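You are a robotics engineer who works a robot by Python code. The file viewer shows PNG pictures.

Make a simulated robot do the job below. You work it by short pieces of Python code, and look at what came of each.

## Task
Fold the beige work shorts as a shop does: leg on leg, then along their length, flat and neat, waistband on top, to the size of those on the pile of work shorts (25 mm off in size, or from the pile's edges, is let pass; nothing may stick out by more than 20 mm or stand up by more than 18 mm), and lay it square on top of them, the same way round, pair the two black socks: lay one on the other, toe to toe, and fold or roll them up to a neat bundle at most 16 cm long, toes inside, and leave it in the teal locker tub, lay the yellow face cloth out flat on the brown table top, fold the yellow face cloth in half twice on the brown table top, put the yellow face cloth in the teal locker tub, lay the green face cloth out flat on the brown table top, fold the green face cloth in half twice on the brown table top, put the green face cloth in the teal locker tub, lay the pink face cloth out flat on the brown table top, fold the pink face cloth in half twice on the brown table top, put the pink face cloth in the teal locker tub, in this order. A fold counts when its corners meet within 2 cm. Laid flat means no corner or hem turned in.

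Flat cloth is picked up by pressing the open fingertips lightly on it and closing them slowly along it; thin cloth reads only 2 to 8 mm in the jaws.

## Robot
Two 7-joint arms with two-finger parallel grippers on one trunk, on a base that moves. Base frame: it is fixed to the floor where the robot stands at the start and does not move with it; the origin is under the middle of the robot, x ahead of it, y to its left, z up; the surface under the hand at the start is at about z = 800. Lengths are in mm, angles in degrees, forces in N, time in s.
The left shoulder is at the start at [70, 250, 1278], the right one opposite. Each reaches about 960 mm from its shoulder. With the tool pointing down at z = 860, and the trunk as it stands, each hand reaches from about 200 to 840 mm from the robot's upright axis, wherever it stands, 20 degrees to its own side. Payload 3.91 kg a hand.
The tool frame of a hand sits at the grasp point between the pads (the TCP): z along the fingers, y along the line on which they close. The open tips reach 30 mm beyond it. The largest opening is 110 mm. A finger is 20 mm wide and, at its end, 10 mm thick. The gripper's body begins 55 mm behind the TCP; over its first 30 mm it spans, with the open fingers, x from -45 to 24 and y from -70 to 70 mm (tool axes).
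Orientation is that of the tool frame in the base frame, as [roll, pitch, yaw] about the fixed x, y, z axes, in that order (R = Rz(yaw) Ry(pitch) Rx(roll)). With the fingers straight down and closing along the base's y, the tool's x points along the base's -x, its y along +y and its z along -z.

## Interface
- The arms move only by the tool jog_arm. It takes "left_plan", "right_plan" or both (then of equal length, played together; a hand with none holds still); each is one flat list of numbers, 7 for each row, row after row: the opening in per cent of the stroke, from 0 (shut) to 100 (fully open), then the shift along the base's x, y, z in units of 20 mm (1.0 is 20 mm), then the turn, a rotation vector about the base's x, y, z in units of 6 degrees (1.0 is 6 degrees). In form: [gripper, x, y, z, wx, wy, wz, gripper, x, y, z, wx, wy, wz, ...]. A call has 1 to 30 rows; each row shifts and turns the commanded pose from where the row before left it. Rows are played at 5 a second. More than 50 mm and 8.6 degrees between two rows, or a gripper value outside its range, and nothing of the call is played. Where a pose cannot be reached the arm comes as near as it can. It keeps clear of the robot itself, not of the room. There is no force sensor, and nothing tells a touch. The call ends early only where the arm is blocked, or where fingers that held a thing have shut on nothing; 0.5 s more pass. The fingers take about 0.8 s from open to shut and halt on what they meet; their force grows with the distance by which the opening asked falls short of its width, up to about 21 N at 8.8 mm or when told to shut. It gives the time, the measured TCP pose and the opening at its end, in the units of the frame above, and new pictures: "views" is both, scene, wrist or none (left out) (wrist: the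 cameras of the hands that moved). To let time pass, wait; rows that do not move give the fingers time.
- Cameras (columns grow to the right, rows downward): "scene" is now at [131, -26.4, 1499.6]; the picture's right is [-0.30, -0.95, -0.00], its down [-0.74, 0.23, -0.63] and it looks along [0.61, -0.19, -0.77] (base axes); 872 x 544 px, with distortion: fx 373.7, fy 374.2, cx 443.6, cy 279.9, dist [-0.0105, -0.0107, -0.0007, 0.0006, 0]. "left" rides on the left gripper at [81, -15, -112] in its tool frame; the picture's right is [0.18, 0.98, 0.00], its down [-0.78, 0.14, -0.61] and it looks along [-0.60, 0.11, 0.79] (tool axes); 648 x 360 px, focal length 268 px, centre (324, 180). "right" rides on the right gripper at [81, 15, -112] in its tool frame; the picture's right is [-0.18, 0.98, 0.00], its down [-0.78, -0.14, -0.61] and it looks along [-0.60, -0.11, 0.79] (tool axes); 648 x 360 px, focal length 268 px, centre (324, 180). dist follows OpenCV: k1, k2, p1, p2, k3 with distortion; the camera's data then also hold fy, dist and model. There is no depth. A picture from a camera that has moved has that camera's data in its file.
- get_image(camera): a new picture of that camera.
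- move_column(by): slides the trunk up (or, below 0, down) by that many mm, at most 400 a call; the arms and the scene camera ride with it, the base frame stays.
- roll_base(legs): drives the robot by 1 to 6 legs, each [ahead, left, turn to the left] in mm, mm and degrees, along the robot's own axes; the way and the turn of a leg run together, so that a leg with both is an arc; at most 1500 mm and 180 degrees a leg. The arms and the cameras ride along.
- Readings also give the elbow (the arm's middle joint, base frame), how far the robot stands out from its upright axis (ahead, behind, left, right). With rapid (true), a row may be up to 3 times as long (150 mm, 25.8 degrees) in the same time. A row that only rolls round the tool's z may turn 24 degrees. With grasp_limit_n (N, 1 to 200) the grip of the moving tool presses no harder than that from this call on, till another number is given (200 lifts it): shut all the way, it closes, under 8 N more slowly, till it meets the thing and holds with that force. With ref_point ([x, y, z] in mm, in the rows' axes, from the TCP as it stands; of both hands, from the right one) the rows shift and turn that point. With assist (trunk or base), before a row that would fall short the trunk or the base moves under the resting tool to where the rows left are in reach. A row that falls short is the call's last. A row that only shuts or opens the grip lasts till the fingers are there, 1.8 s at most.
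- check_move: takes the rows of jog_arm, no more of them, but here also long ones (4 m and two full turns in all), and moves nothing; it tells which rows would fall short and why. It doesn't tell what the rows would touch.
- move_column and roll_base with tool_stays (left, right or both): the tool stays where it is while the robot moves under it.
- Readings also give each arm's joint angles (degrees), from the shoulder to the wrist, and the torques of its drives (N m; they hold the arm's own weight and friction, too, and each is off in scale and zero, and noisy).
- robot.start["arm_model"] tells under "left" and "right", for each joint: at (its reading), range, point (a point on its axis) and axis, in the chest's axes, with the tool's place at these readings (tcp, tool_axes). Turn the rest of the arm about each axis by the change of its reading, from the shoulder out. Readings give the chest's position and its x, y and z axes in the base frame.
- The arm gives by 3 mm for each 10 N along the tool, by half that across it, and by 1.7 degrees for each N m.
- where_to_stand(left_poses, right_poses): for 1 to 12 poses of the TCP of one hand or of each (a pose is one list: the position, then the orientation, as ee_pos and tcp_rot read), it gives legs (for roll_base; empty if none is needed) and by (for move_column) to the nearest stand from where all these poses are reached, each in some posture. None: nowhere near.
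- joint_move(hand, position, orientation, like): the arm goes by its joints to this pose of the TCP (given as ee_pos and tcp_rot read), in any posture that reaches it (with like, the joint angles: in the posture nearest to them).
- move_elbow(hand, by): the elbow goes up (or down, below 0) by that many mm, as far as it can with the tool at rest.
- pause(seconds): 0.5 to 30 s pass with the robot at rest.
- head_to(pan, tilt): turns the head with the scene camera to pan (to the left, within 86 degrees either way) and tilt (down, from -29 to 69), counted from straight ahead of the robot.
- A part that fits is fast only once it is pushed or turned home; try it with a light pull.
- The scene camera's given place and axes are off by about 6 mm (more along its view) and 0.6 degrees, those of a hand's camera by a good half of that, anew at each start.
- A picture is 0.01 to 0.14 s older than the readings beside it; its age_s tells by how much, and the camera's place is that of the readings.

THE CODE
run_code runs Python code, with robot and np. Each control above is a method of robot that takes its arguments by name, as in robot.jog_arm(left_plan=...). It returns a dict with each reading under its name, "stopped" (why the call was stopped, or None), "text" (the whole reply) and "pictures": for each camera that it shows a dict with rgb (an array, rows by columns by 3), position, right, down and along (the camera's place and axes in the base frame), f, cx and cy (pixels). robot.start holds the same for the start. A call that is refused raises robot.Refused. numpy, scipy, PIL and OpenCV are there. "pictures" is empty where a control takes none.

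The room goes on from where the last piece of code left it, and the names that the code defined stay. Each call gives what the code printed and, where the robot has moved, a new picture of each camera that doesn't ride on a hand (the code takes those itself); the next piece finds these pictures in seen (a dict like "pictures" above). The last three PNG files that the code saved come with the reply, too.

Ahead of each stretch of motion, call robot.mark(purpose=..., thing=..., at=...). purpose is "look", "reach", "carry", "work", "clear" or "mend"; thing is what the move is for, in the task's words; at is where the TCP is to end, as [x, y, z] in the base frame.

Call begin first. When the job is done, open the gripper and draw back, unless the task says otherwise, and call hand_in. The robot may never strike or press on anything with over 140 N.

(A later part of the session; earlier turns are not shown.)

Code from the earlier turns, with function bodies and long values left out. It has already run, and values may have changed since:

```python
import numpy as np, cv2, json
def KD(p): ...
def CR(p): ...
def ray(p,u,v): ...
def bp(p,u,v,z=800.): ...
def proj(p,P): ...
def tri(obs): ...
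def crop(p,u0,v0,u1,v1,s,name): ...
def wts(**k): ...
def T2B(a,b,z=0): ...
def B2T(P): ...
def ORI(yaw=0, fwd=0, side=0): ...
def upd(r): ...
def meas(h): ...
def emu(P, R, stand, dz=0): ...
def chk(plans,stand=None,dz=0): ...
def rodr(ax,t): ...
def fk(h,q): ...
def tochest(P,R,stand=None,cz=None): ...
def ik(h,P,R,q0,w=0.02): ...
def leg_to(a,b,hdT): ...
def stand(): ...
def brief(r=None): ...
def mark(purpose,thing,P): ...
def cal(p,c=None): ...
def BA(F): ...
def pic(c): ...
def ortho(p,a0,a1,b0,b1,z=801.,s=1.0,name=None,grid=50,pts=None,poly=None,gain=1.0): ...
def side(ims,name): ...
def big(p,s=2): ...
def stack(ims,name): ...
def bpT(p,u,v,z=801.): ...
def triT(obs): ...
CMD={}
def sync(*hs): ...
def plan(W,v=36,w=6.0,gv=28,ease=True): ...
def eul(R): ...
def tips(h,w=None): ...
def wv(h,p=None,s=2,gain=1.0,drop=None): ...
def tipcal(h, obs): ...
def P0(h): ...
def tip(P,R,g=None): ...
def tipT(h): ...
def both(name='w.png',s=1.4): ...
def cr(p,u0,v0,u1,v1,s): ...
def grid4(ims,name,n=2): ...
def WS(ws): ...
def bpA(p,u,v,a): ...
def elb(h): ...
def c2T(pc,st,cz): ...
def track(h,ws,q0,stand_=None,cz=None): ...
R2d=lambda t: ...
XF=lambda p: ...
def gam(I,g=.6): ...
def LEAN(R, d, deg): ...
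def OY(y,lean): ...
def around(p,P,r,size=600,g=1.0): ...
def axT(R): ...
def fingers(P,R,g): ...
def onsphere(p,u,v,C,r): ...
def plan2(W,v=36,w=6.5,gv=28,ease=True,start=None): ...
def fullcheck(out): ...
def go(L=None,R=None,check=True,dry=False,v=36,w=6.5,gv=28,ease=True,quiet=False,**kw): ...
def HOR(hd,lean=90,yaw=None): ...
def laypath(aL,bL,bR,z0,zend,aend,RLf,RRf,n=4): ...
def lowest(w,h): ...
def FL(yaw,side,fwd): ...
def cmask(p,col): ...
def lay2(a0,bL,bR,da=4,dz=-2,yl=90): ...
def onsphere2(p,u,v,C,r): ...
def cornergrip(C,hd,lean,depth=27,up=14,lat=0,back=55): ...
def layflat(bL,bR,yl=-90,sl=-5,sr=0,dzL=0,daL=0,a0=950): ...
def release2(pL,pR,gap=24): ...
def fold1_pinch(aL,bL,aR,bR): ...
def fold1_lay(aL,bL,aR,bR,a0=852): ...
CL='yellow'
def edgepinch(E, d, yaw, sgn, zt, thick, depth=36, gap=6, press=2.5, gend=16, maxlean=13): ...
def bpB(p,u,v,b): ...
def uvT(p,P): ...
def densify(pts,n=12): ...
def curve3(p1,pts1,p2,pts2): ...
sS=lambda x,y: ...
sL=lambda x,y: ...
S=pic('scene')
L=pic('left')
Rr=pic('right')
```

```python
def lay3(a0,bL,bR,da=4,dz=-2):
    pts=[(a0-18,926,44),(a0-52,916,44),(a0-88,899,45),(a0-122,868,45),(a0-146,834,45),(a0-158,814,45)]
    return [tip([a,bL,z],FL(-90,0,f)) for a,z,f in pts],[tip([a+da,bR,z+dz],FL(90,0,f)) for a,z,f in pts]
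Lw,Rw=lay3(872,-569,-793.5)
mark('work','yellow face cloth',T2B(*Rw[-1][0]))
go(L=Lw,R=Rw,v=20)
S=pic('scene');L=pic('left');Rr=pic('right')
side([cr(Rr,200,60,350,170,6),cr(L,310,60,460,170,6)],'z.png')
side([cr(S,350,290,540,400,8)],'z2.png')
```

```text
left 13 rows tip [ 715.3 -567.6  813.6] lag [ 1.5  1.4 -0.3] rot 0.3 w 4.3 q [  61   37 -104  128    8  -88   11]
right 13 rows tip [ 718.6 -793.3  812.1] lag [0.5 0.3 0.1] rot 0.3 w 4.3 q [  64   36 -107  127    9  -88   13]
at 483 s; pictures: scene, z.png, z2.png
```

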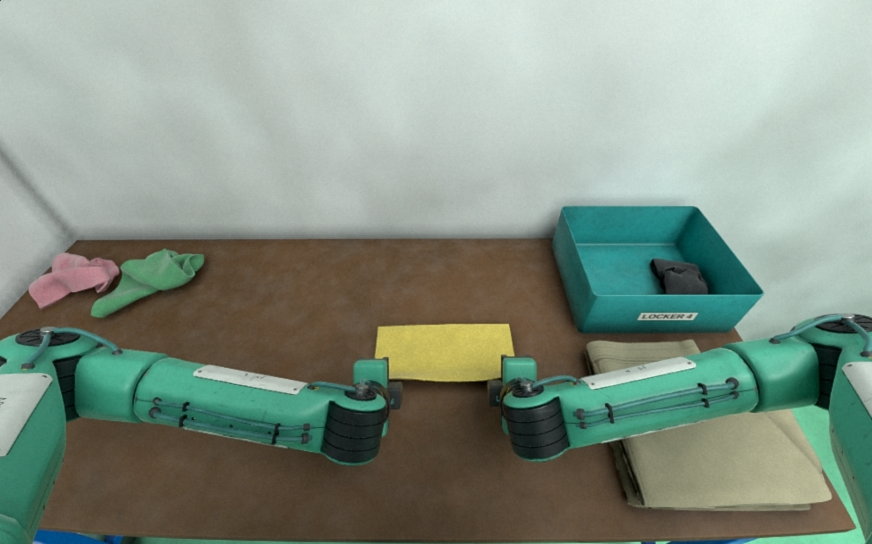

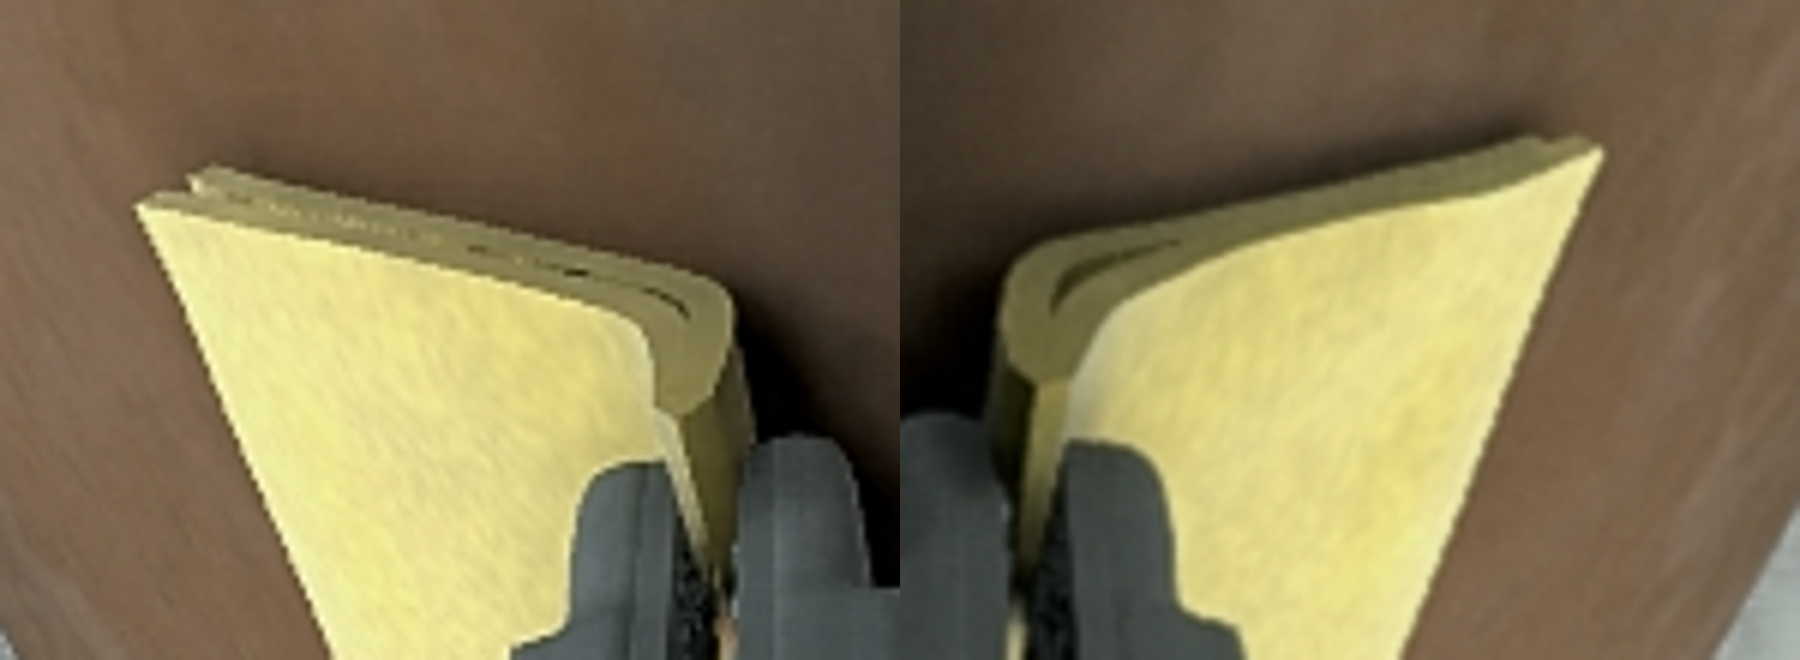

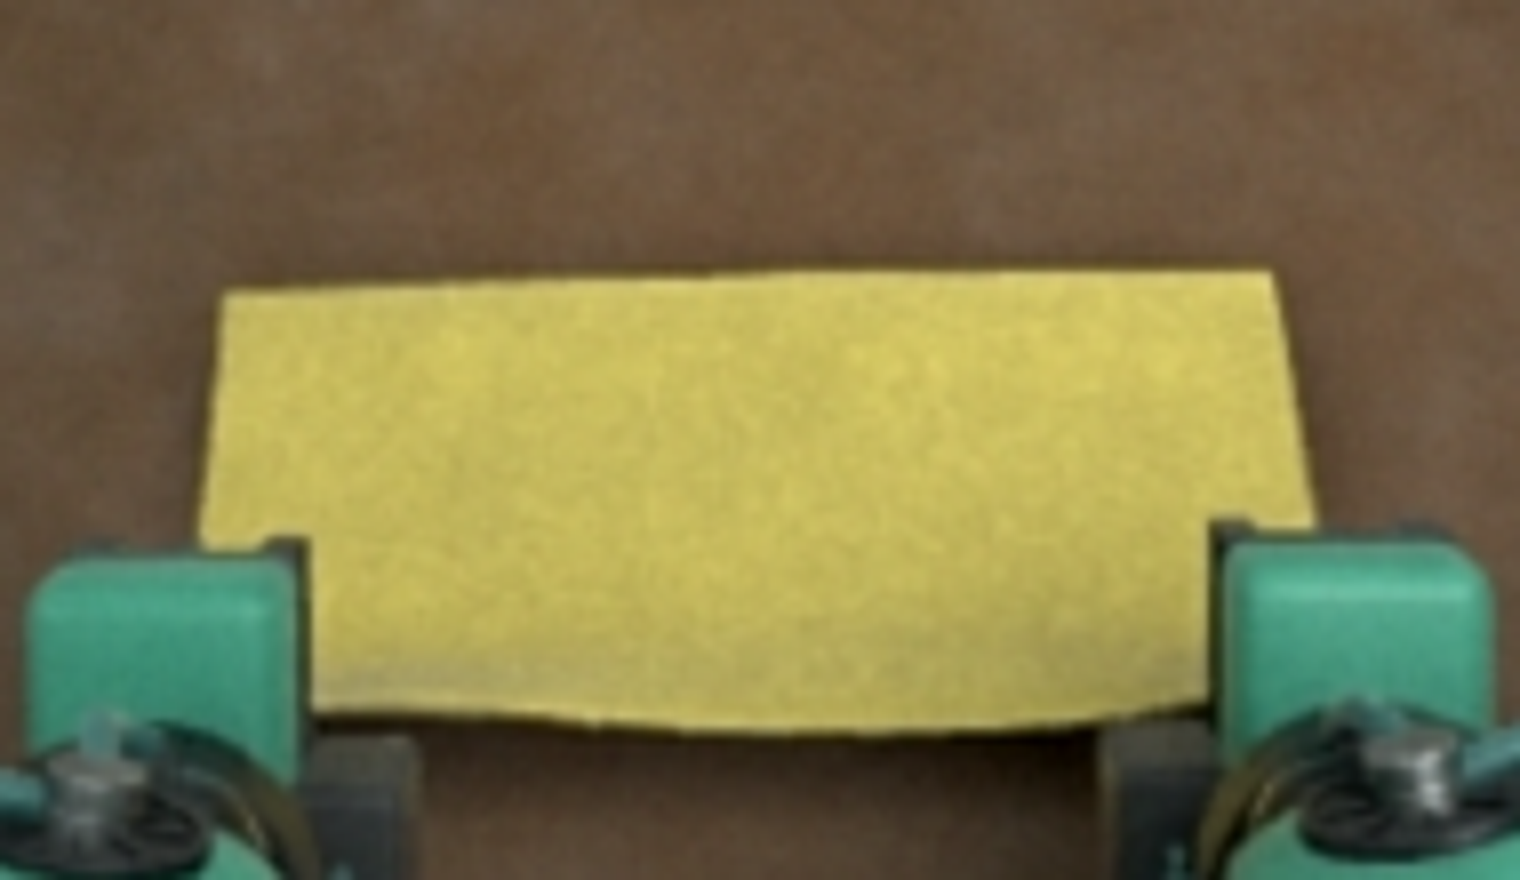

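```python
def release_to_end(aL,bL,aR,bR,aE,bE):
    RL=CMD['left'][1];RR=CMD['right'][1]
    Lw=[tip([aL+6,bL,821],RL,24),tip([aL-28,bL+2,825],RL,26),tip([aL-10,bL-20,885],FL(-68,0,32),44),tip([aE-18,bE+70,890],ORI(-25,10),46),tip([aE,bE,858],ORI(0,0),46)]
    Rw=[tip([aR+6,bR,819],RR,24),tip([aR-28,bR-4,823],RR,26),tip([aR-14,bR-42,895],FL(70,4,32),44),tip([742,-950,985],ORI(28,12,14),44),tip([755,-985,1000],ORI(5,5,20),44)]
    mark('reach',CL+' face cloth',T2B(*Lw[-1][0]))
    go(L=Lw,R=Rw,v=[8,16,30,36,30],w=7,gv=12)
release_to_end(714,-569,718,-793.5,772,-800)
S=pic('scene');L=pic('left');Rr=pic('right')
both()
side([ortho(S,680,880,-860,-520,810,2.8,grid=20),ortho(L,680,880,-860,-520,810.5,2.8,grid=20)],'o.png')
```

```text
left 23 rows tip [ 773.6 -798.1  858.4] lag [1.6 2.  0.4] rot 0.1 w 44.1 q [  61    0  -71   81   58 -102   73]
right 23 rows tip [ 755.2 -985.1 1000.4] lag [ 0.3 -0.1  0.4] rot 0.2 w 44.5 q [ 76  68 -72 113  98 -79  39]
at 489 s; pictures: scene, w.png, o.png
```

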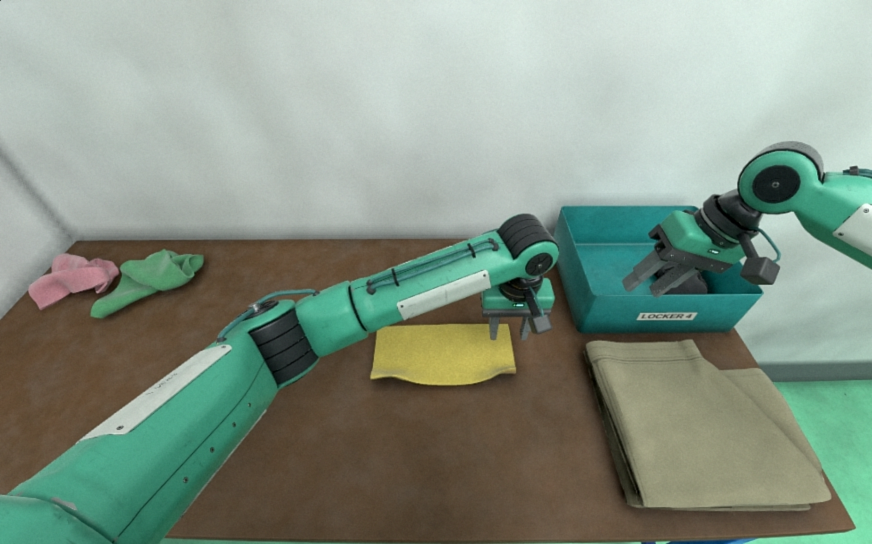

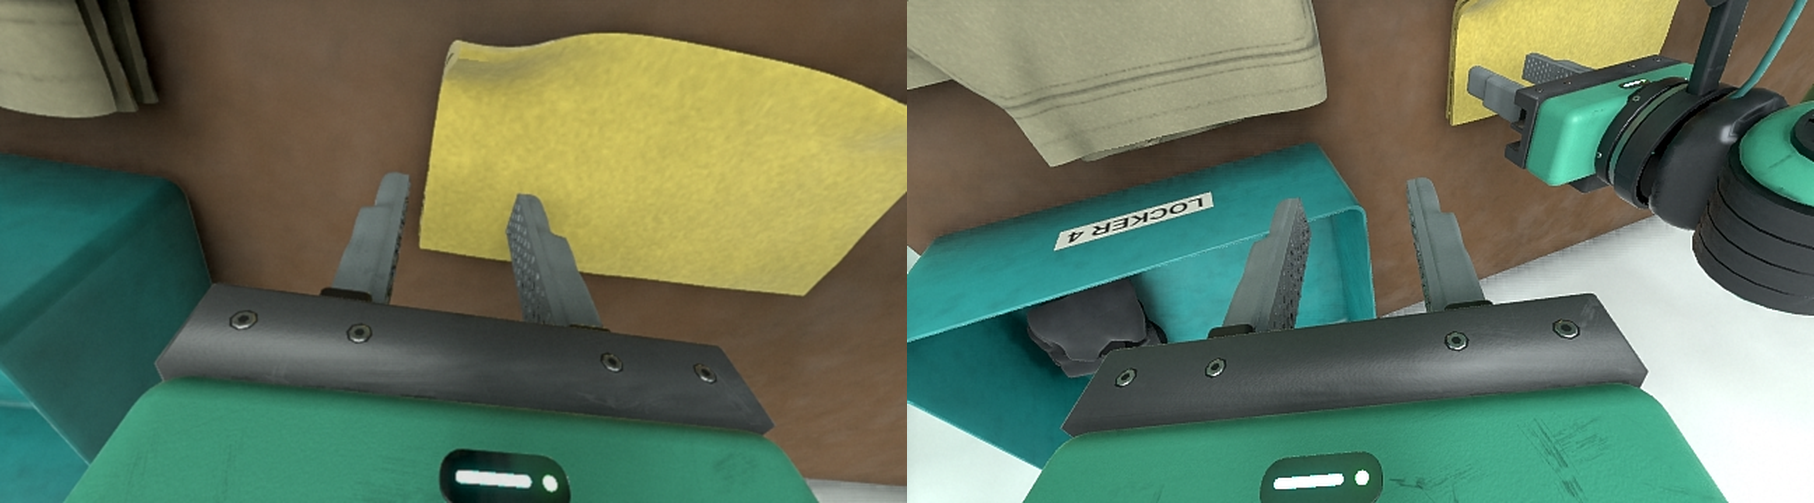

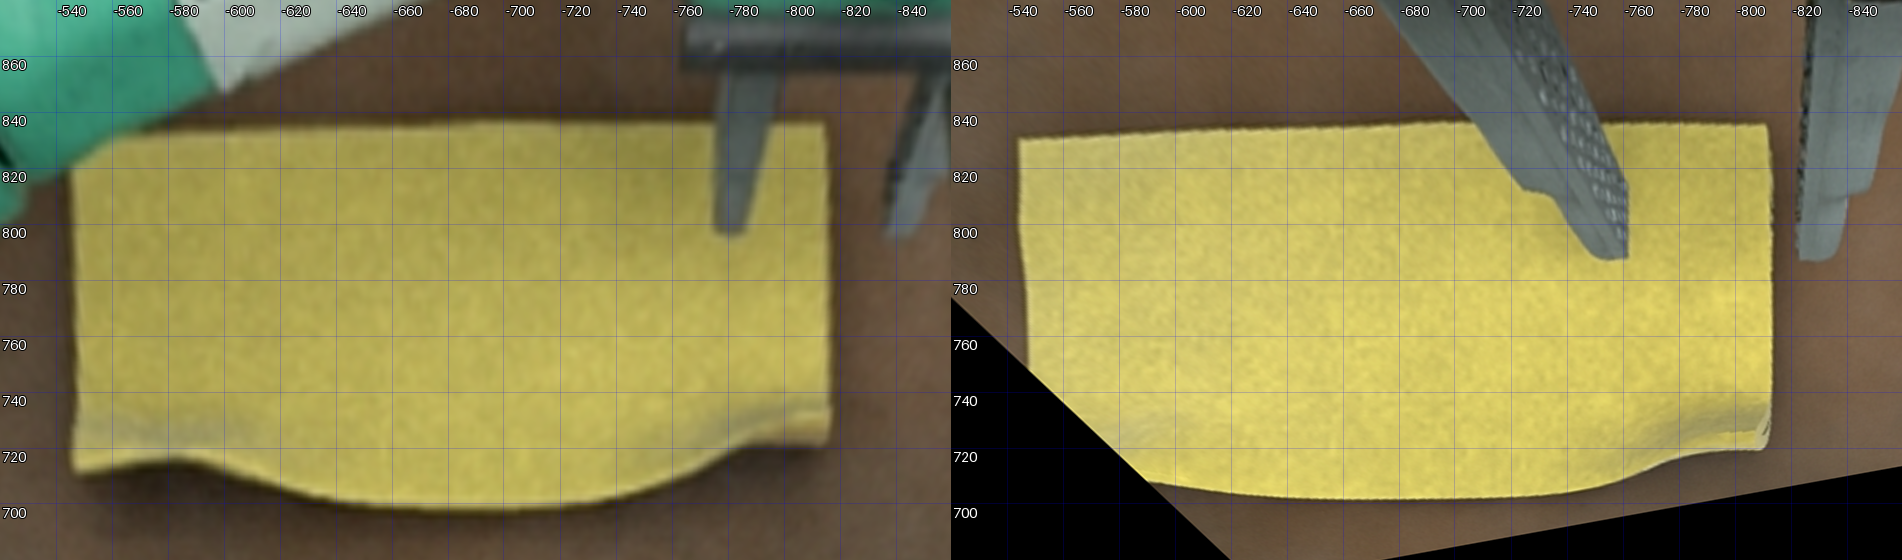

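```python
W=edgepinch([775,-816],[0,1],0,+1,801.5,4.6,depth=40,gap=6,gend=18)
for P,R,g in W: print(np.round(P,1),fingers(P,R,g))
P,R,g=W[0]
mark('reach','yellow face cloth',T2B(*tip(P,R)[0]))
go(L=[tip(np.array(P)+[0,0,14],R,g),tip(P,R,g)],v=[20,7])
L=pic('left');im1=cr(L,200,10,460,240,3.3)
go(L=[tip(*W[1]),tip(*W[2]),(None,None,0)],v=6,gv=5,ease=False)
S=pic('scene');L=pic('left');Rr=pic('right')
side([im1,cr(L,200,10,460,240,3.3)],'z.png')
side([cr(S,350,280,560,400,5),cr(Rr,360,0,520,150,4)],'z2.png')
```

```text
[ 775.  -799.   801.3] (array([ 775. , -826.9,  799. ]), array([ 775. , -771.1,  803.6]))
[ 775.  -792.   801.3] (array([ 775. , -812.9,  799. ]), array([ 775. , -771.1,  803.6]))
[ 775.  -785.   801.3] (array([ 775. , -798.8,  799. ]), array([ 775. , -771.2,  803.5]))
left 6 rows tip [ 776.7 -798.   802.8] lag [1.7 1.  1.5] rot 0.1 w 44.5 q [  59   -3  -75   74   54 -100   71]
left 7 rows tip [ 776.  -783.6  803.7] lag [1.  1.3 2.4] rot 0.3 w 10.5 q [  61   -3  -78   73   55 -103   72]
at 493 s; pictures: scene, z.png, z2.png
```

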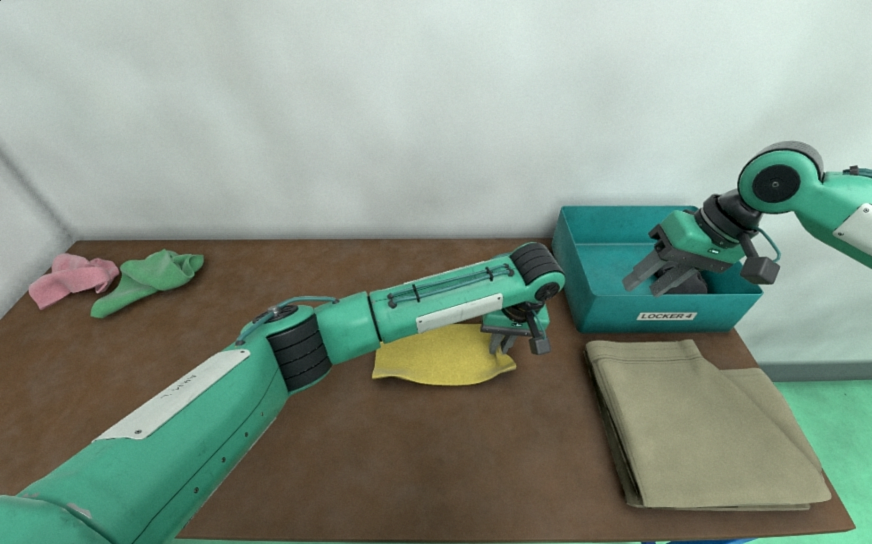

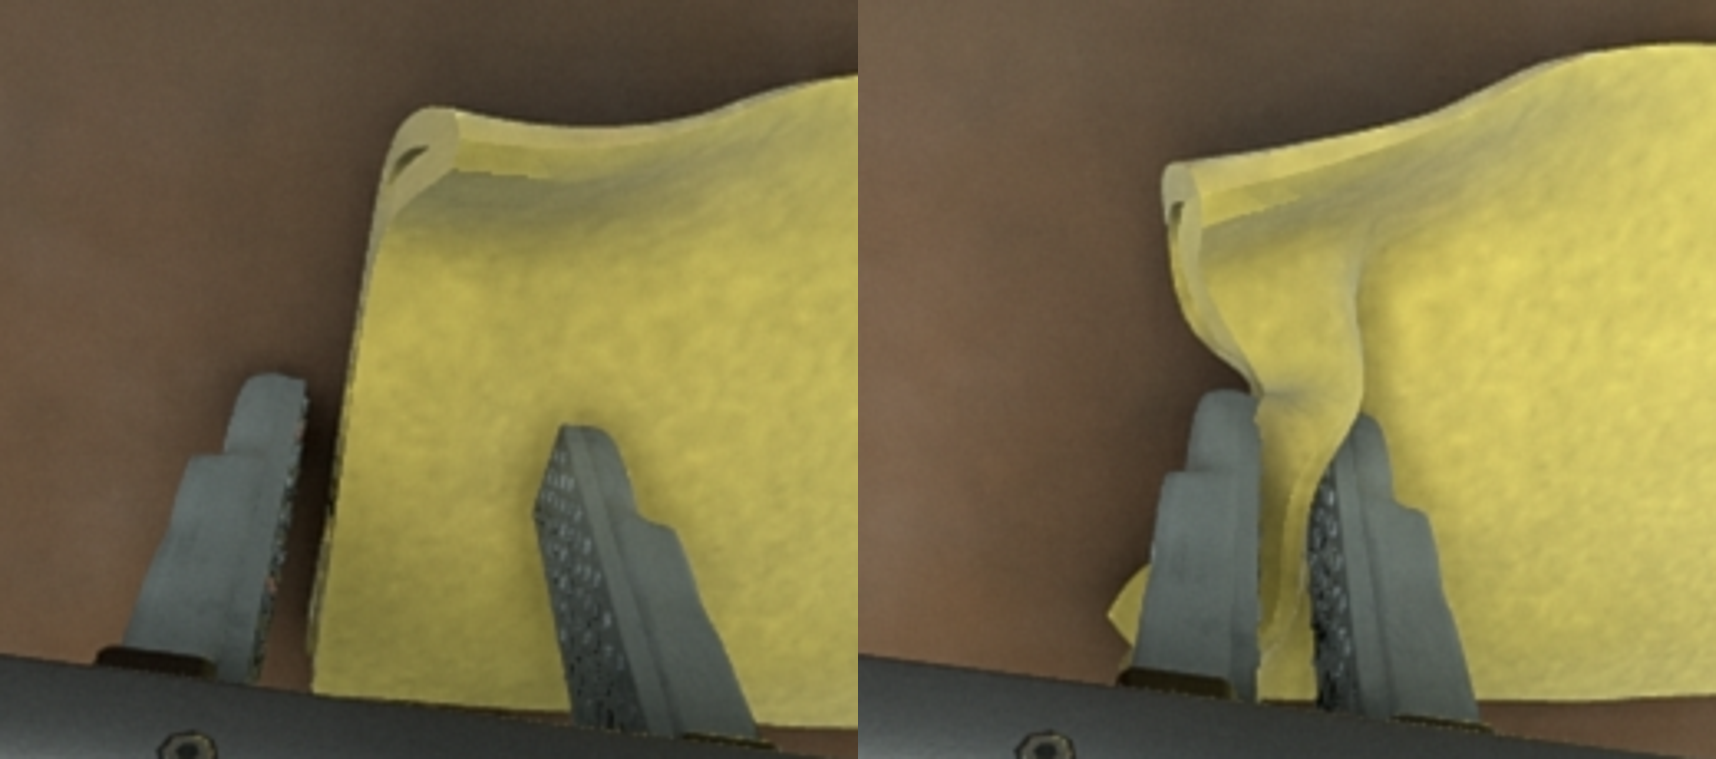

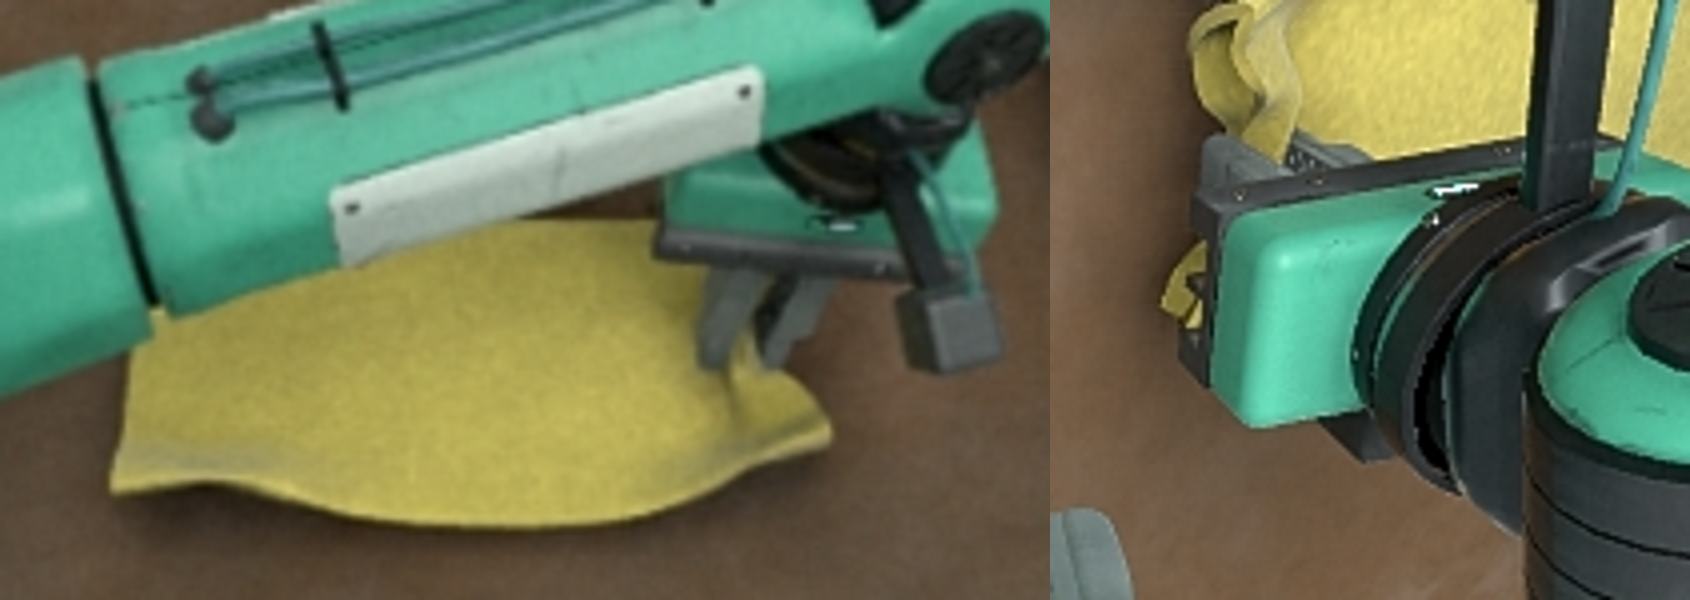

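```python
mark('work','yellow face cloth',T2B(775,-760,890))
go(L=[tip([775,-765,858],OY(0,-4))],v=16)
S=pic('scene');L=pic('left');Rr=pic('right')
side([cr(L,180,0,480,240,3.2),cr(Rr,350,0,500,140,6)],'z.png')
side([cr(S,350,280,560,400,6)],'z2.png')
```

```text
left 5 rows tip [ 776.6 -763.7  858. ] lag [ 1.6  1.3 -0. ] rot 0.2 w 10.1 q [  65    3  -76   83   62 -102   75]
at 494 s; pictures: scene, z.png, z2.png
```

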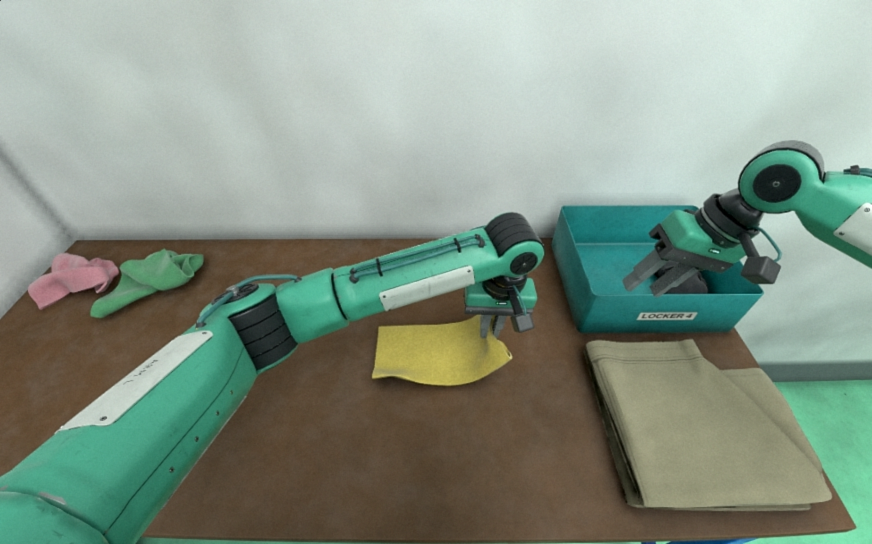

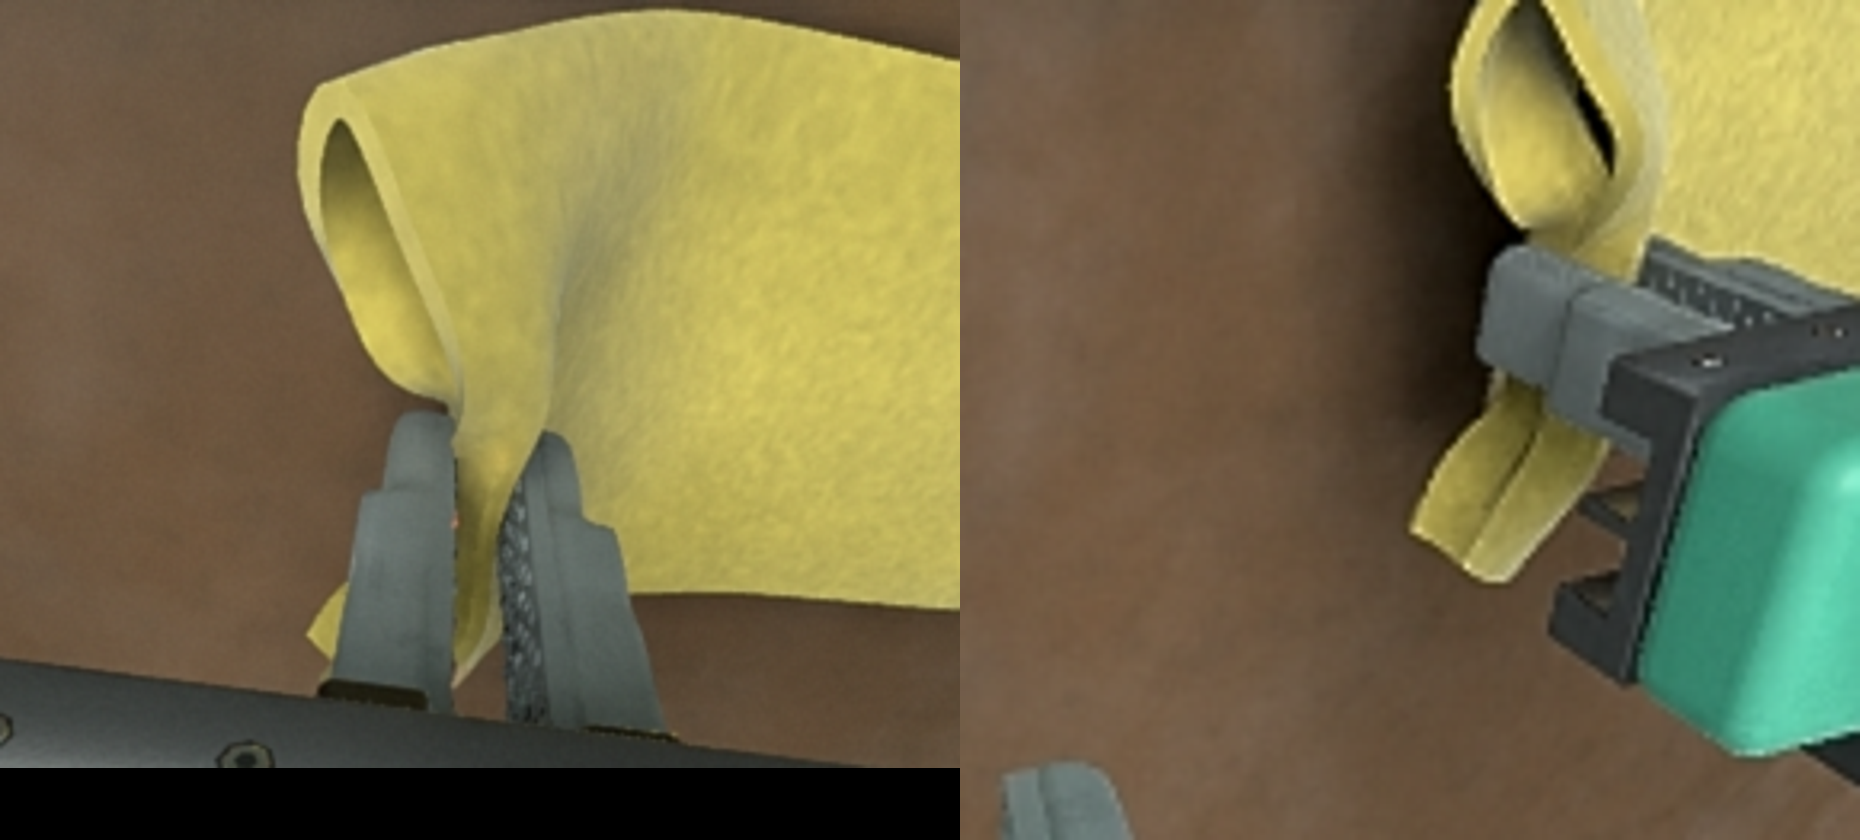

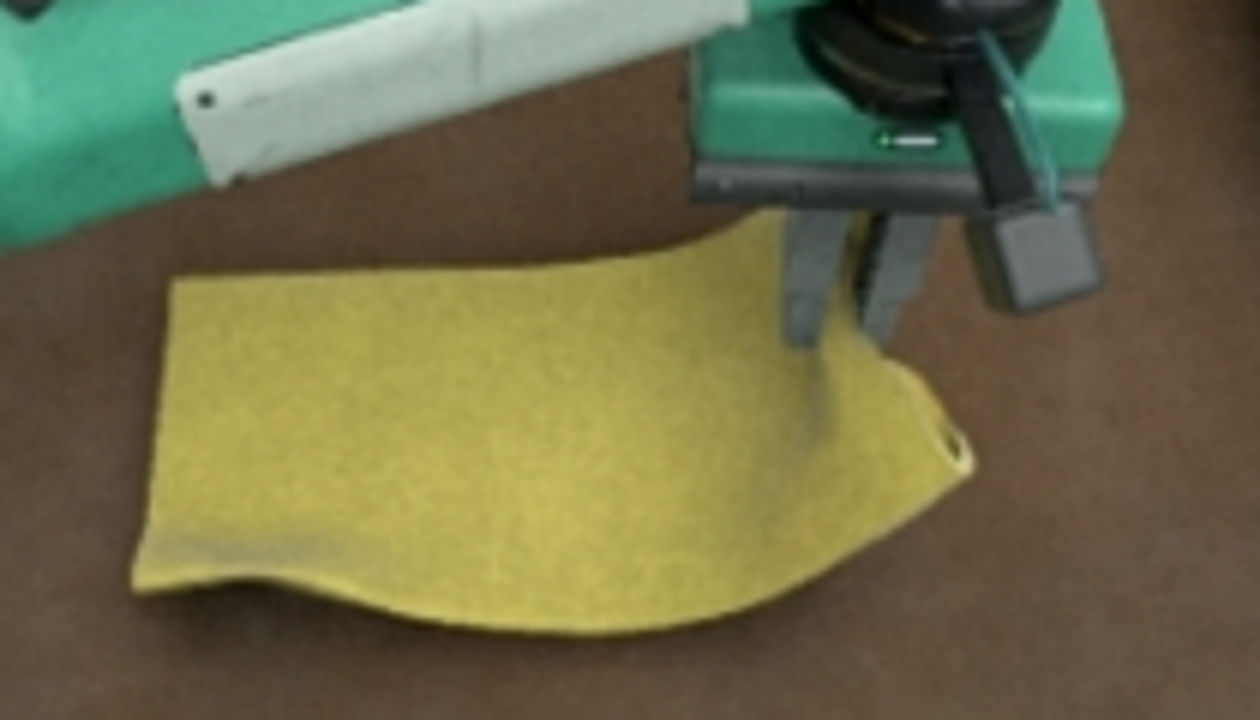

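```python
Lw=[tip([775,-722,888],OY(0,6)),tip([774,-677,900],OY(0,18)),tip([773,-618,878],OY(1,34)),tip([772,-588,848],OY(1,43))]
mark('work','yellow face cloth',T2B(*Lw[-1][0]))
go(L=Lw,v=18)
print(elb('left'))
S=pic('scene');L=pic('left');Rr=pic('right')
side([cr(L,130,0,480,280,3),cr(S,350,280,500,400,6)],'z.png')
side([ortho(S,680,870,-720,-520,810,4.5,grid=20),ortho(L,680,870,-720,-520,810,4.5,grid=20)],'o.png')
```

```text
left 15 rows tip [ 773.7 -585.9  848.1] lag [1.7 2.1 0.2] rot 0.1 w 9.0 q [ 38  41 -49 103  84 -68  43]
[ 501. -182.  965.]
at 497 s; pictures: scene, z.png, o.png
```

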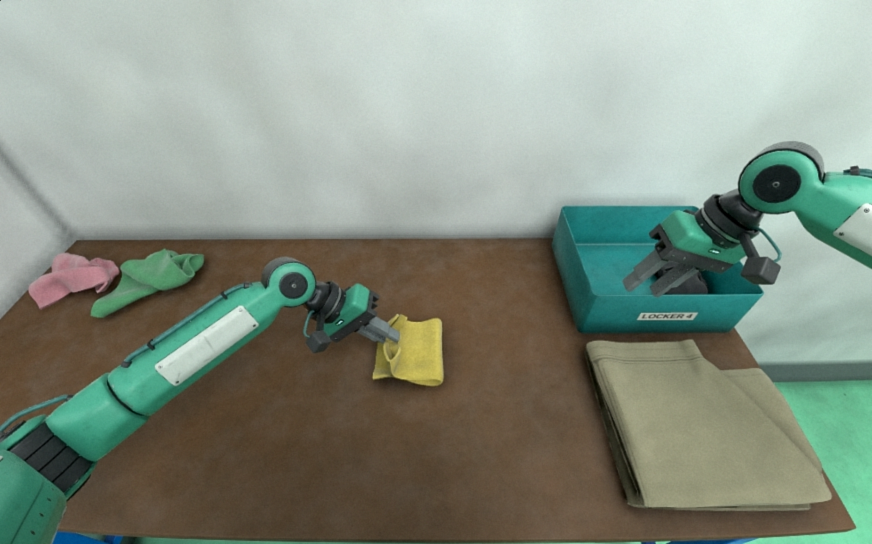

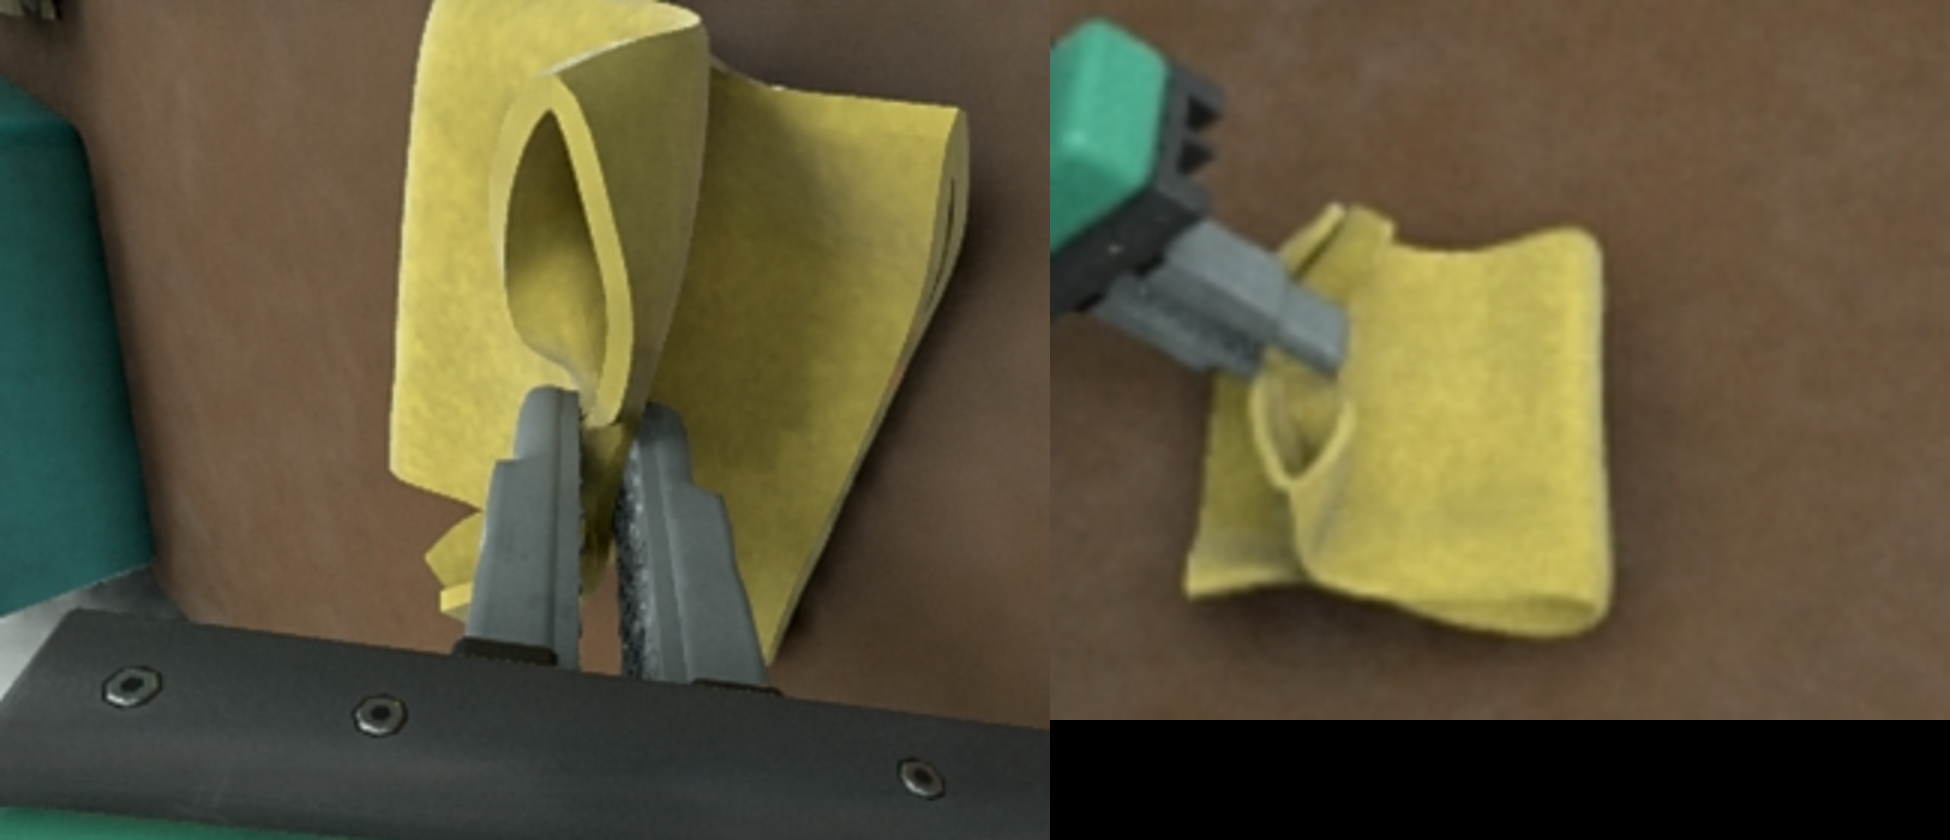

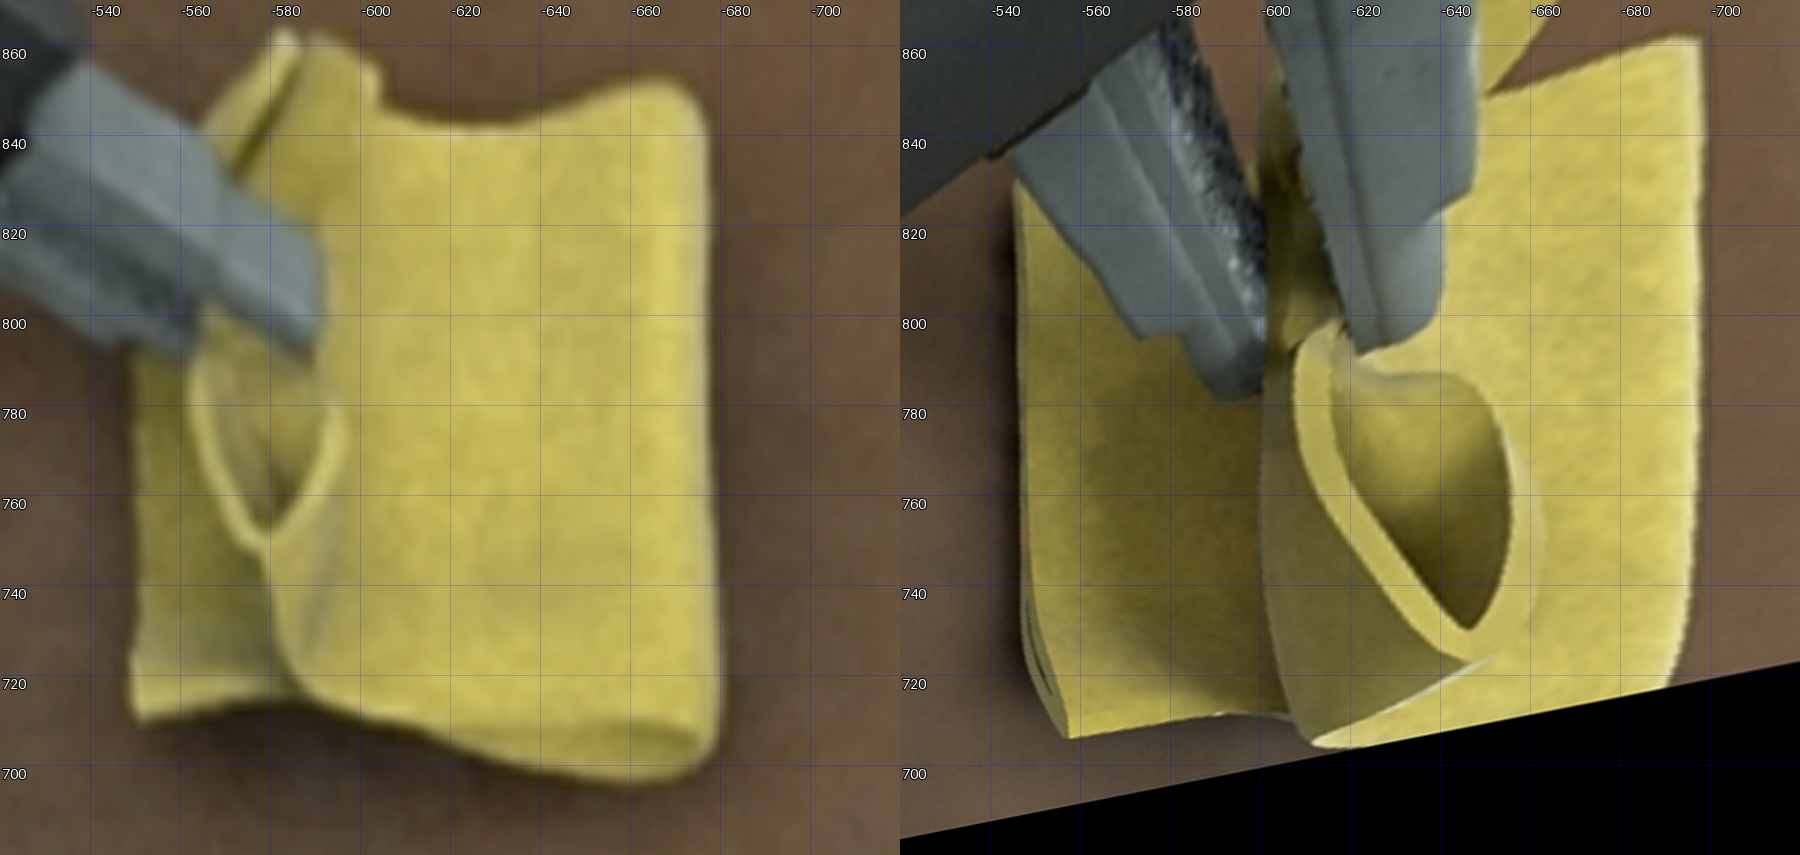

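```python
Rf=OY(1,46)
go(L=[tip([771,-576,824],Rf)],v=10)
mark('clear','yellow face cloth',T2B(771,-520,880))
go(L=[tip([771,-584,832],Rf,32)],v=5,gv=10,ease=False)
S=pic('scene');L=pic('left')
side([cr(L,130,0,480,280,3),cr(S,350,280,500,400,6)],'z.png')
```

```text
left 4 rows tip [ 772.4 -573.8  824.2] lag [1.4 2.1 0.3] rot 0.2 w 9.0 q [ 35  41 -48 101  87 -65  37]
left 4 rows tip [ 771.9 -582.6  831.6] lag [ 0.9  1.4 -0.4] rot 0.1 w 32.4 q [ 35  41 -48 102  87 -65  39]
at 500 s; pictures: scene, z.png
```

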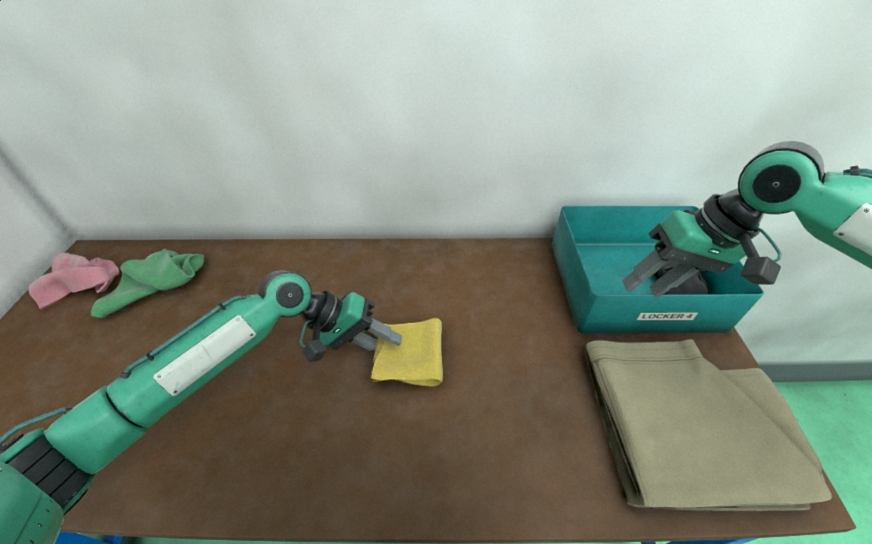

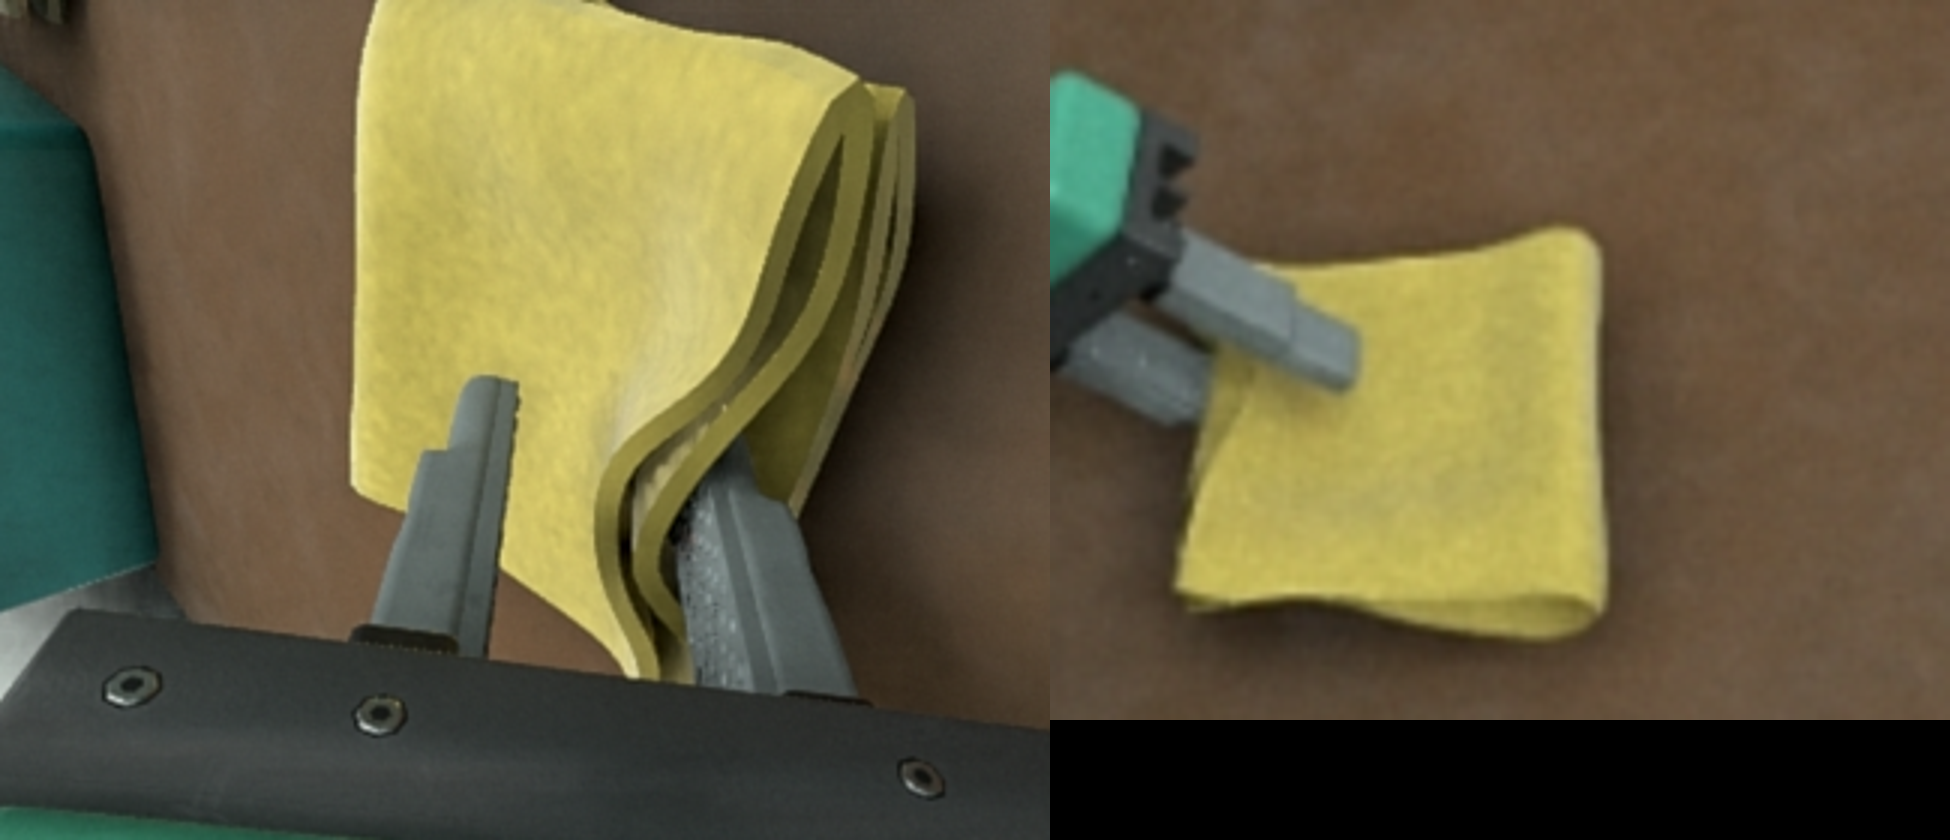

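```python
go(L=[tip([771,-540,831],Rf,32),tip([775,-520,862],OY(0,42),34)],v=12)
S=pic('scene');L=pic('left');Rr=pic('right')
side([cr(L,230,0,430,220,4),cr(S,350,290,470,400,8)],'z.png')
side([ortho(S,680,870,-720,-520,815,4.5,grid=20),ortho(L,680,870,-720,-520,815,4.5,grid=20)],'o.png')
```

```text
left 9 rows tip [ 777.  -519.1  862.2] lag [1.9 1.  0.1] rot 0.4 w 32.4 q [ 38  47 -45 103  91 -71  37]
at 502 s; pictures: scene, z.png, o.png
```

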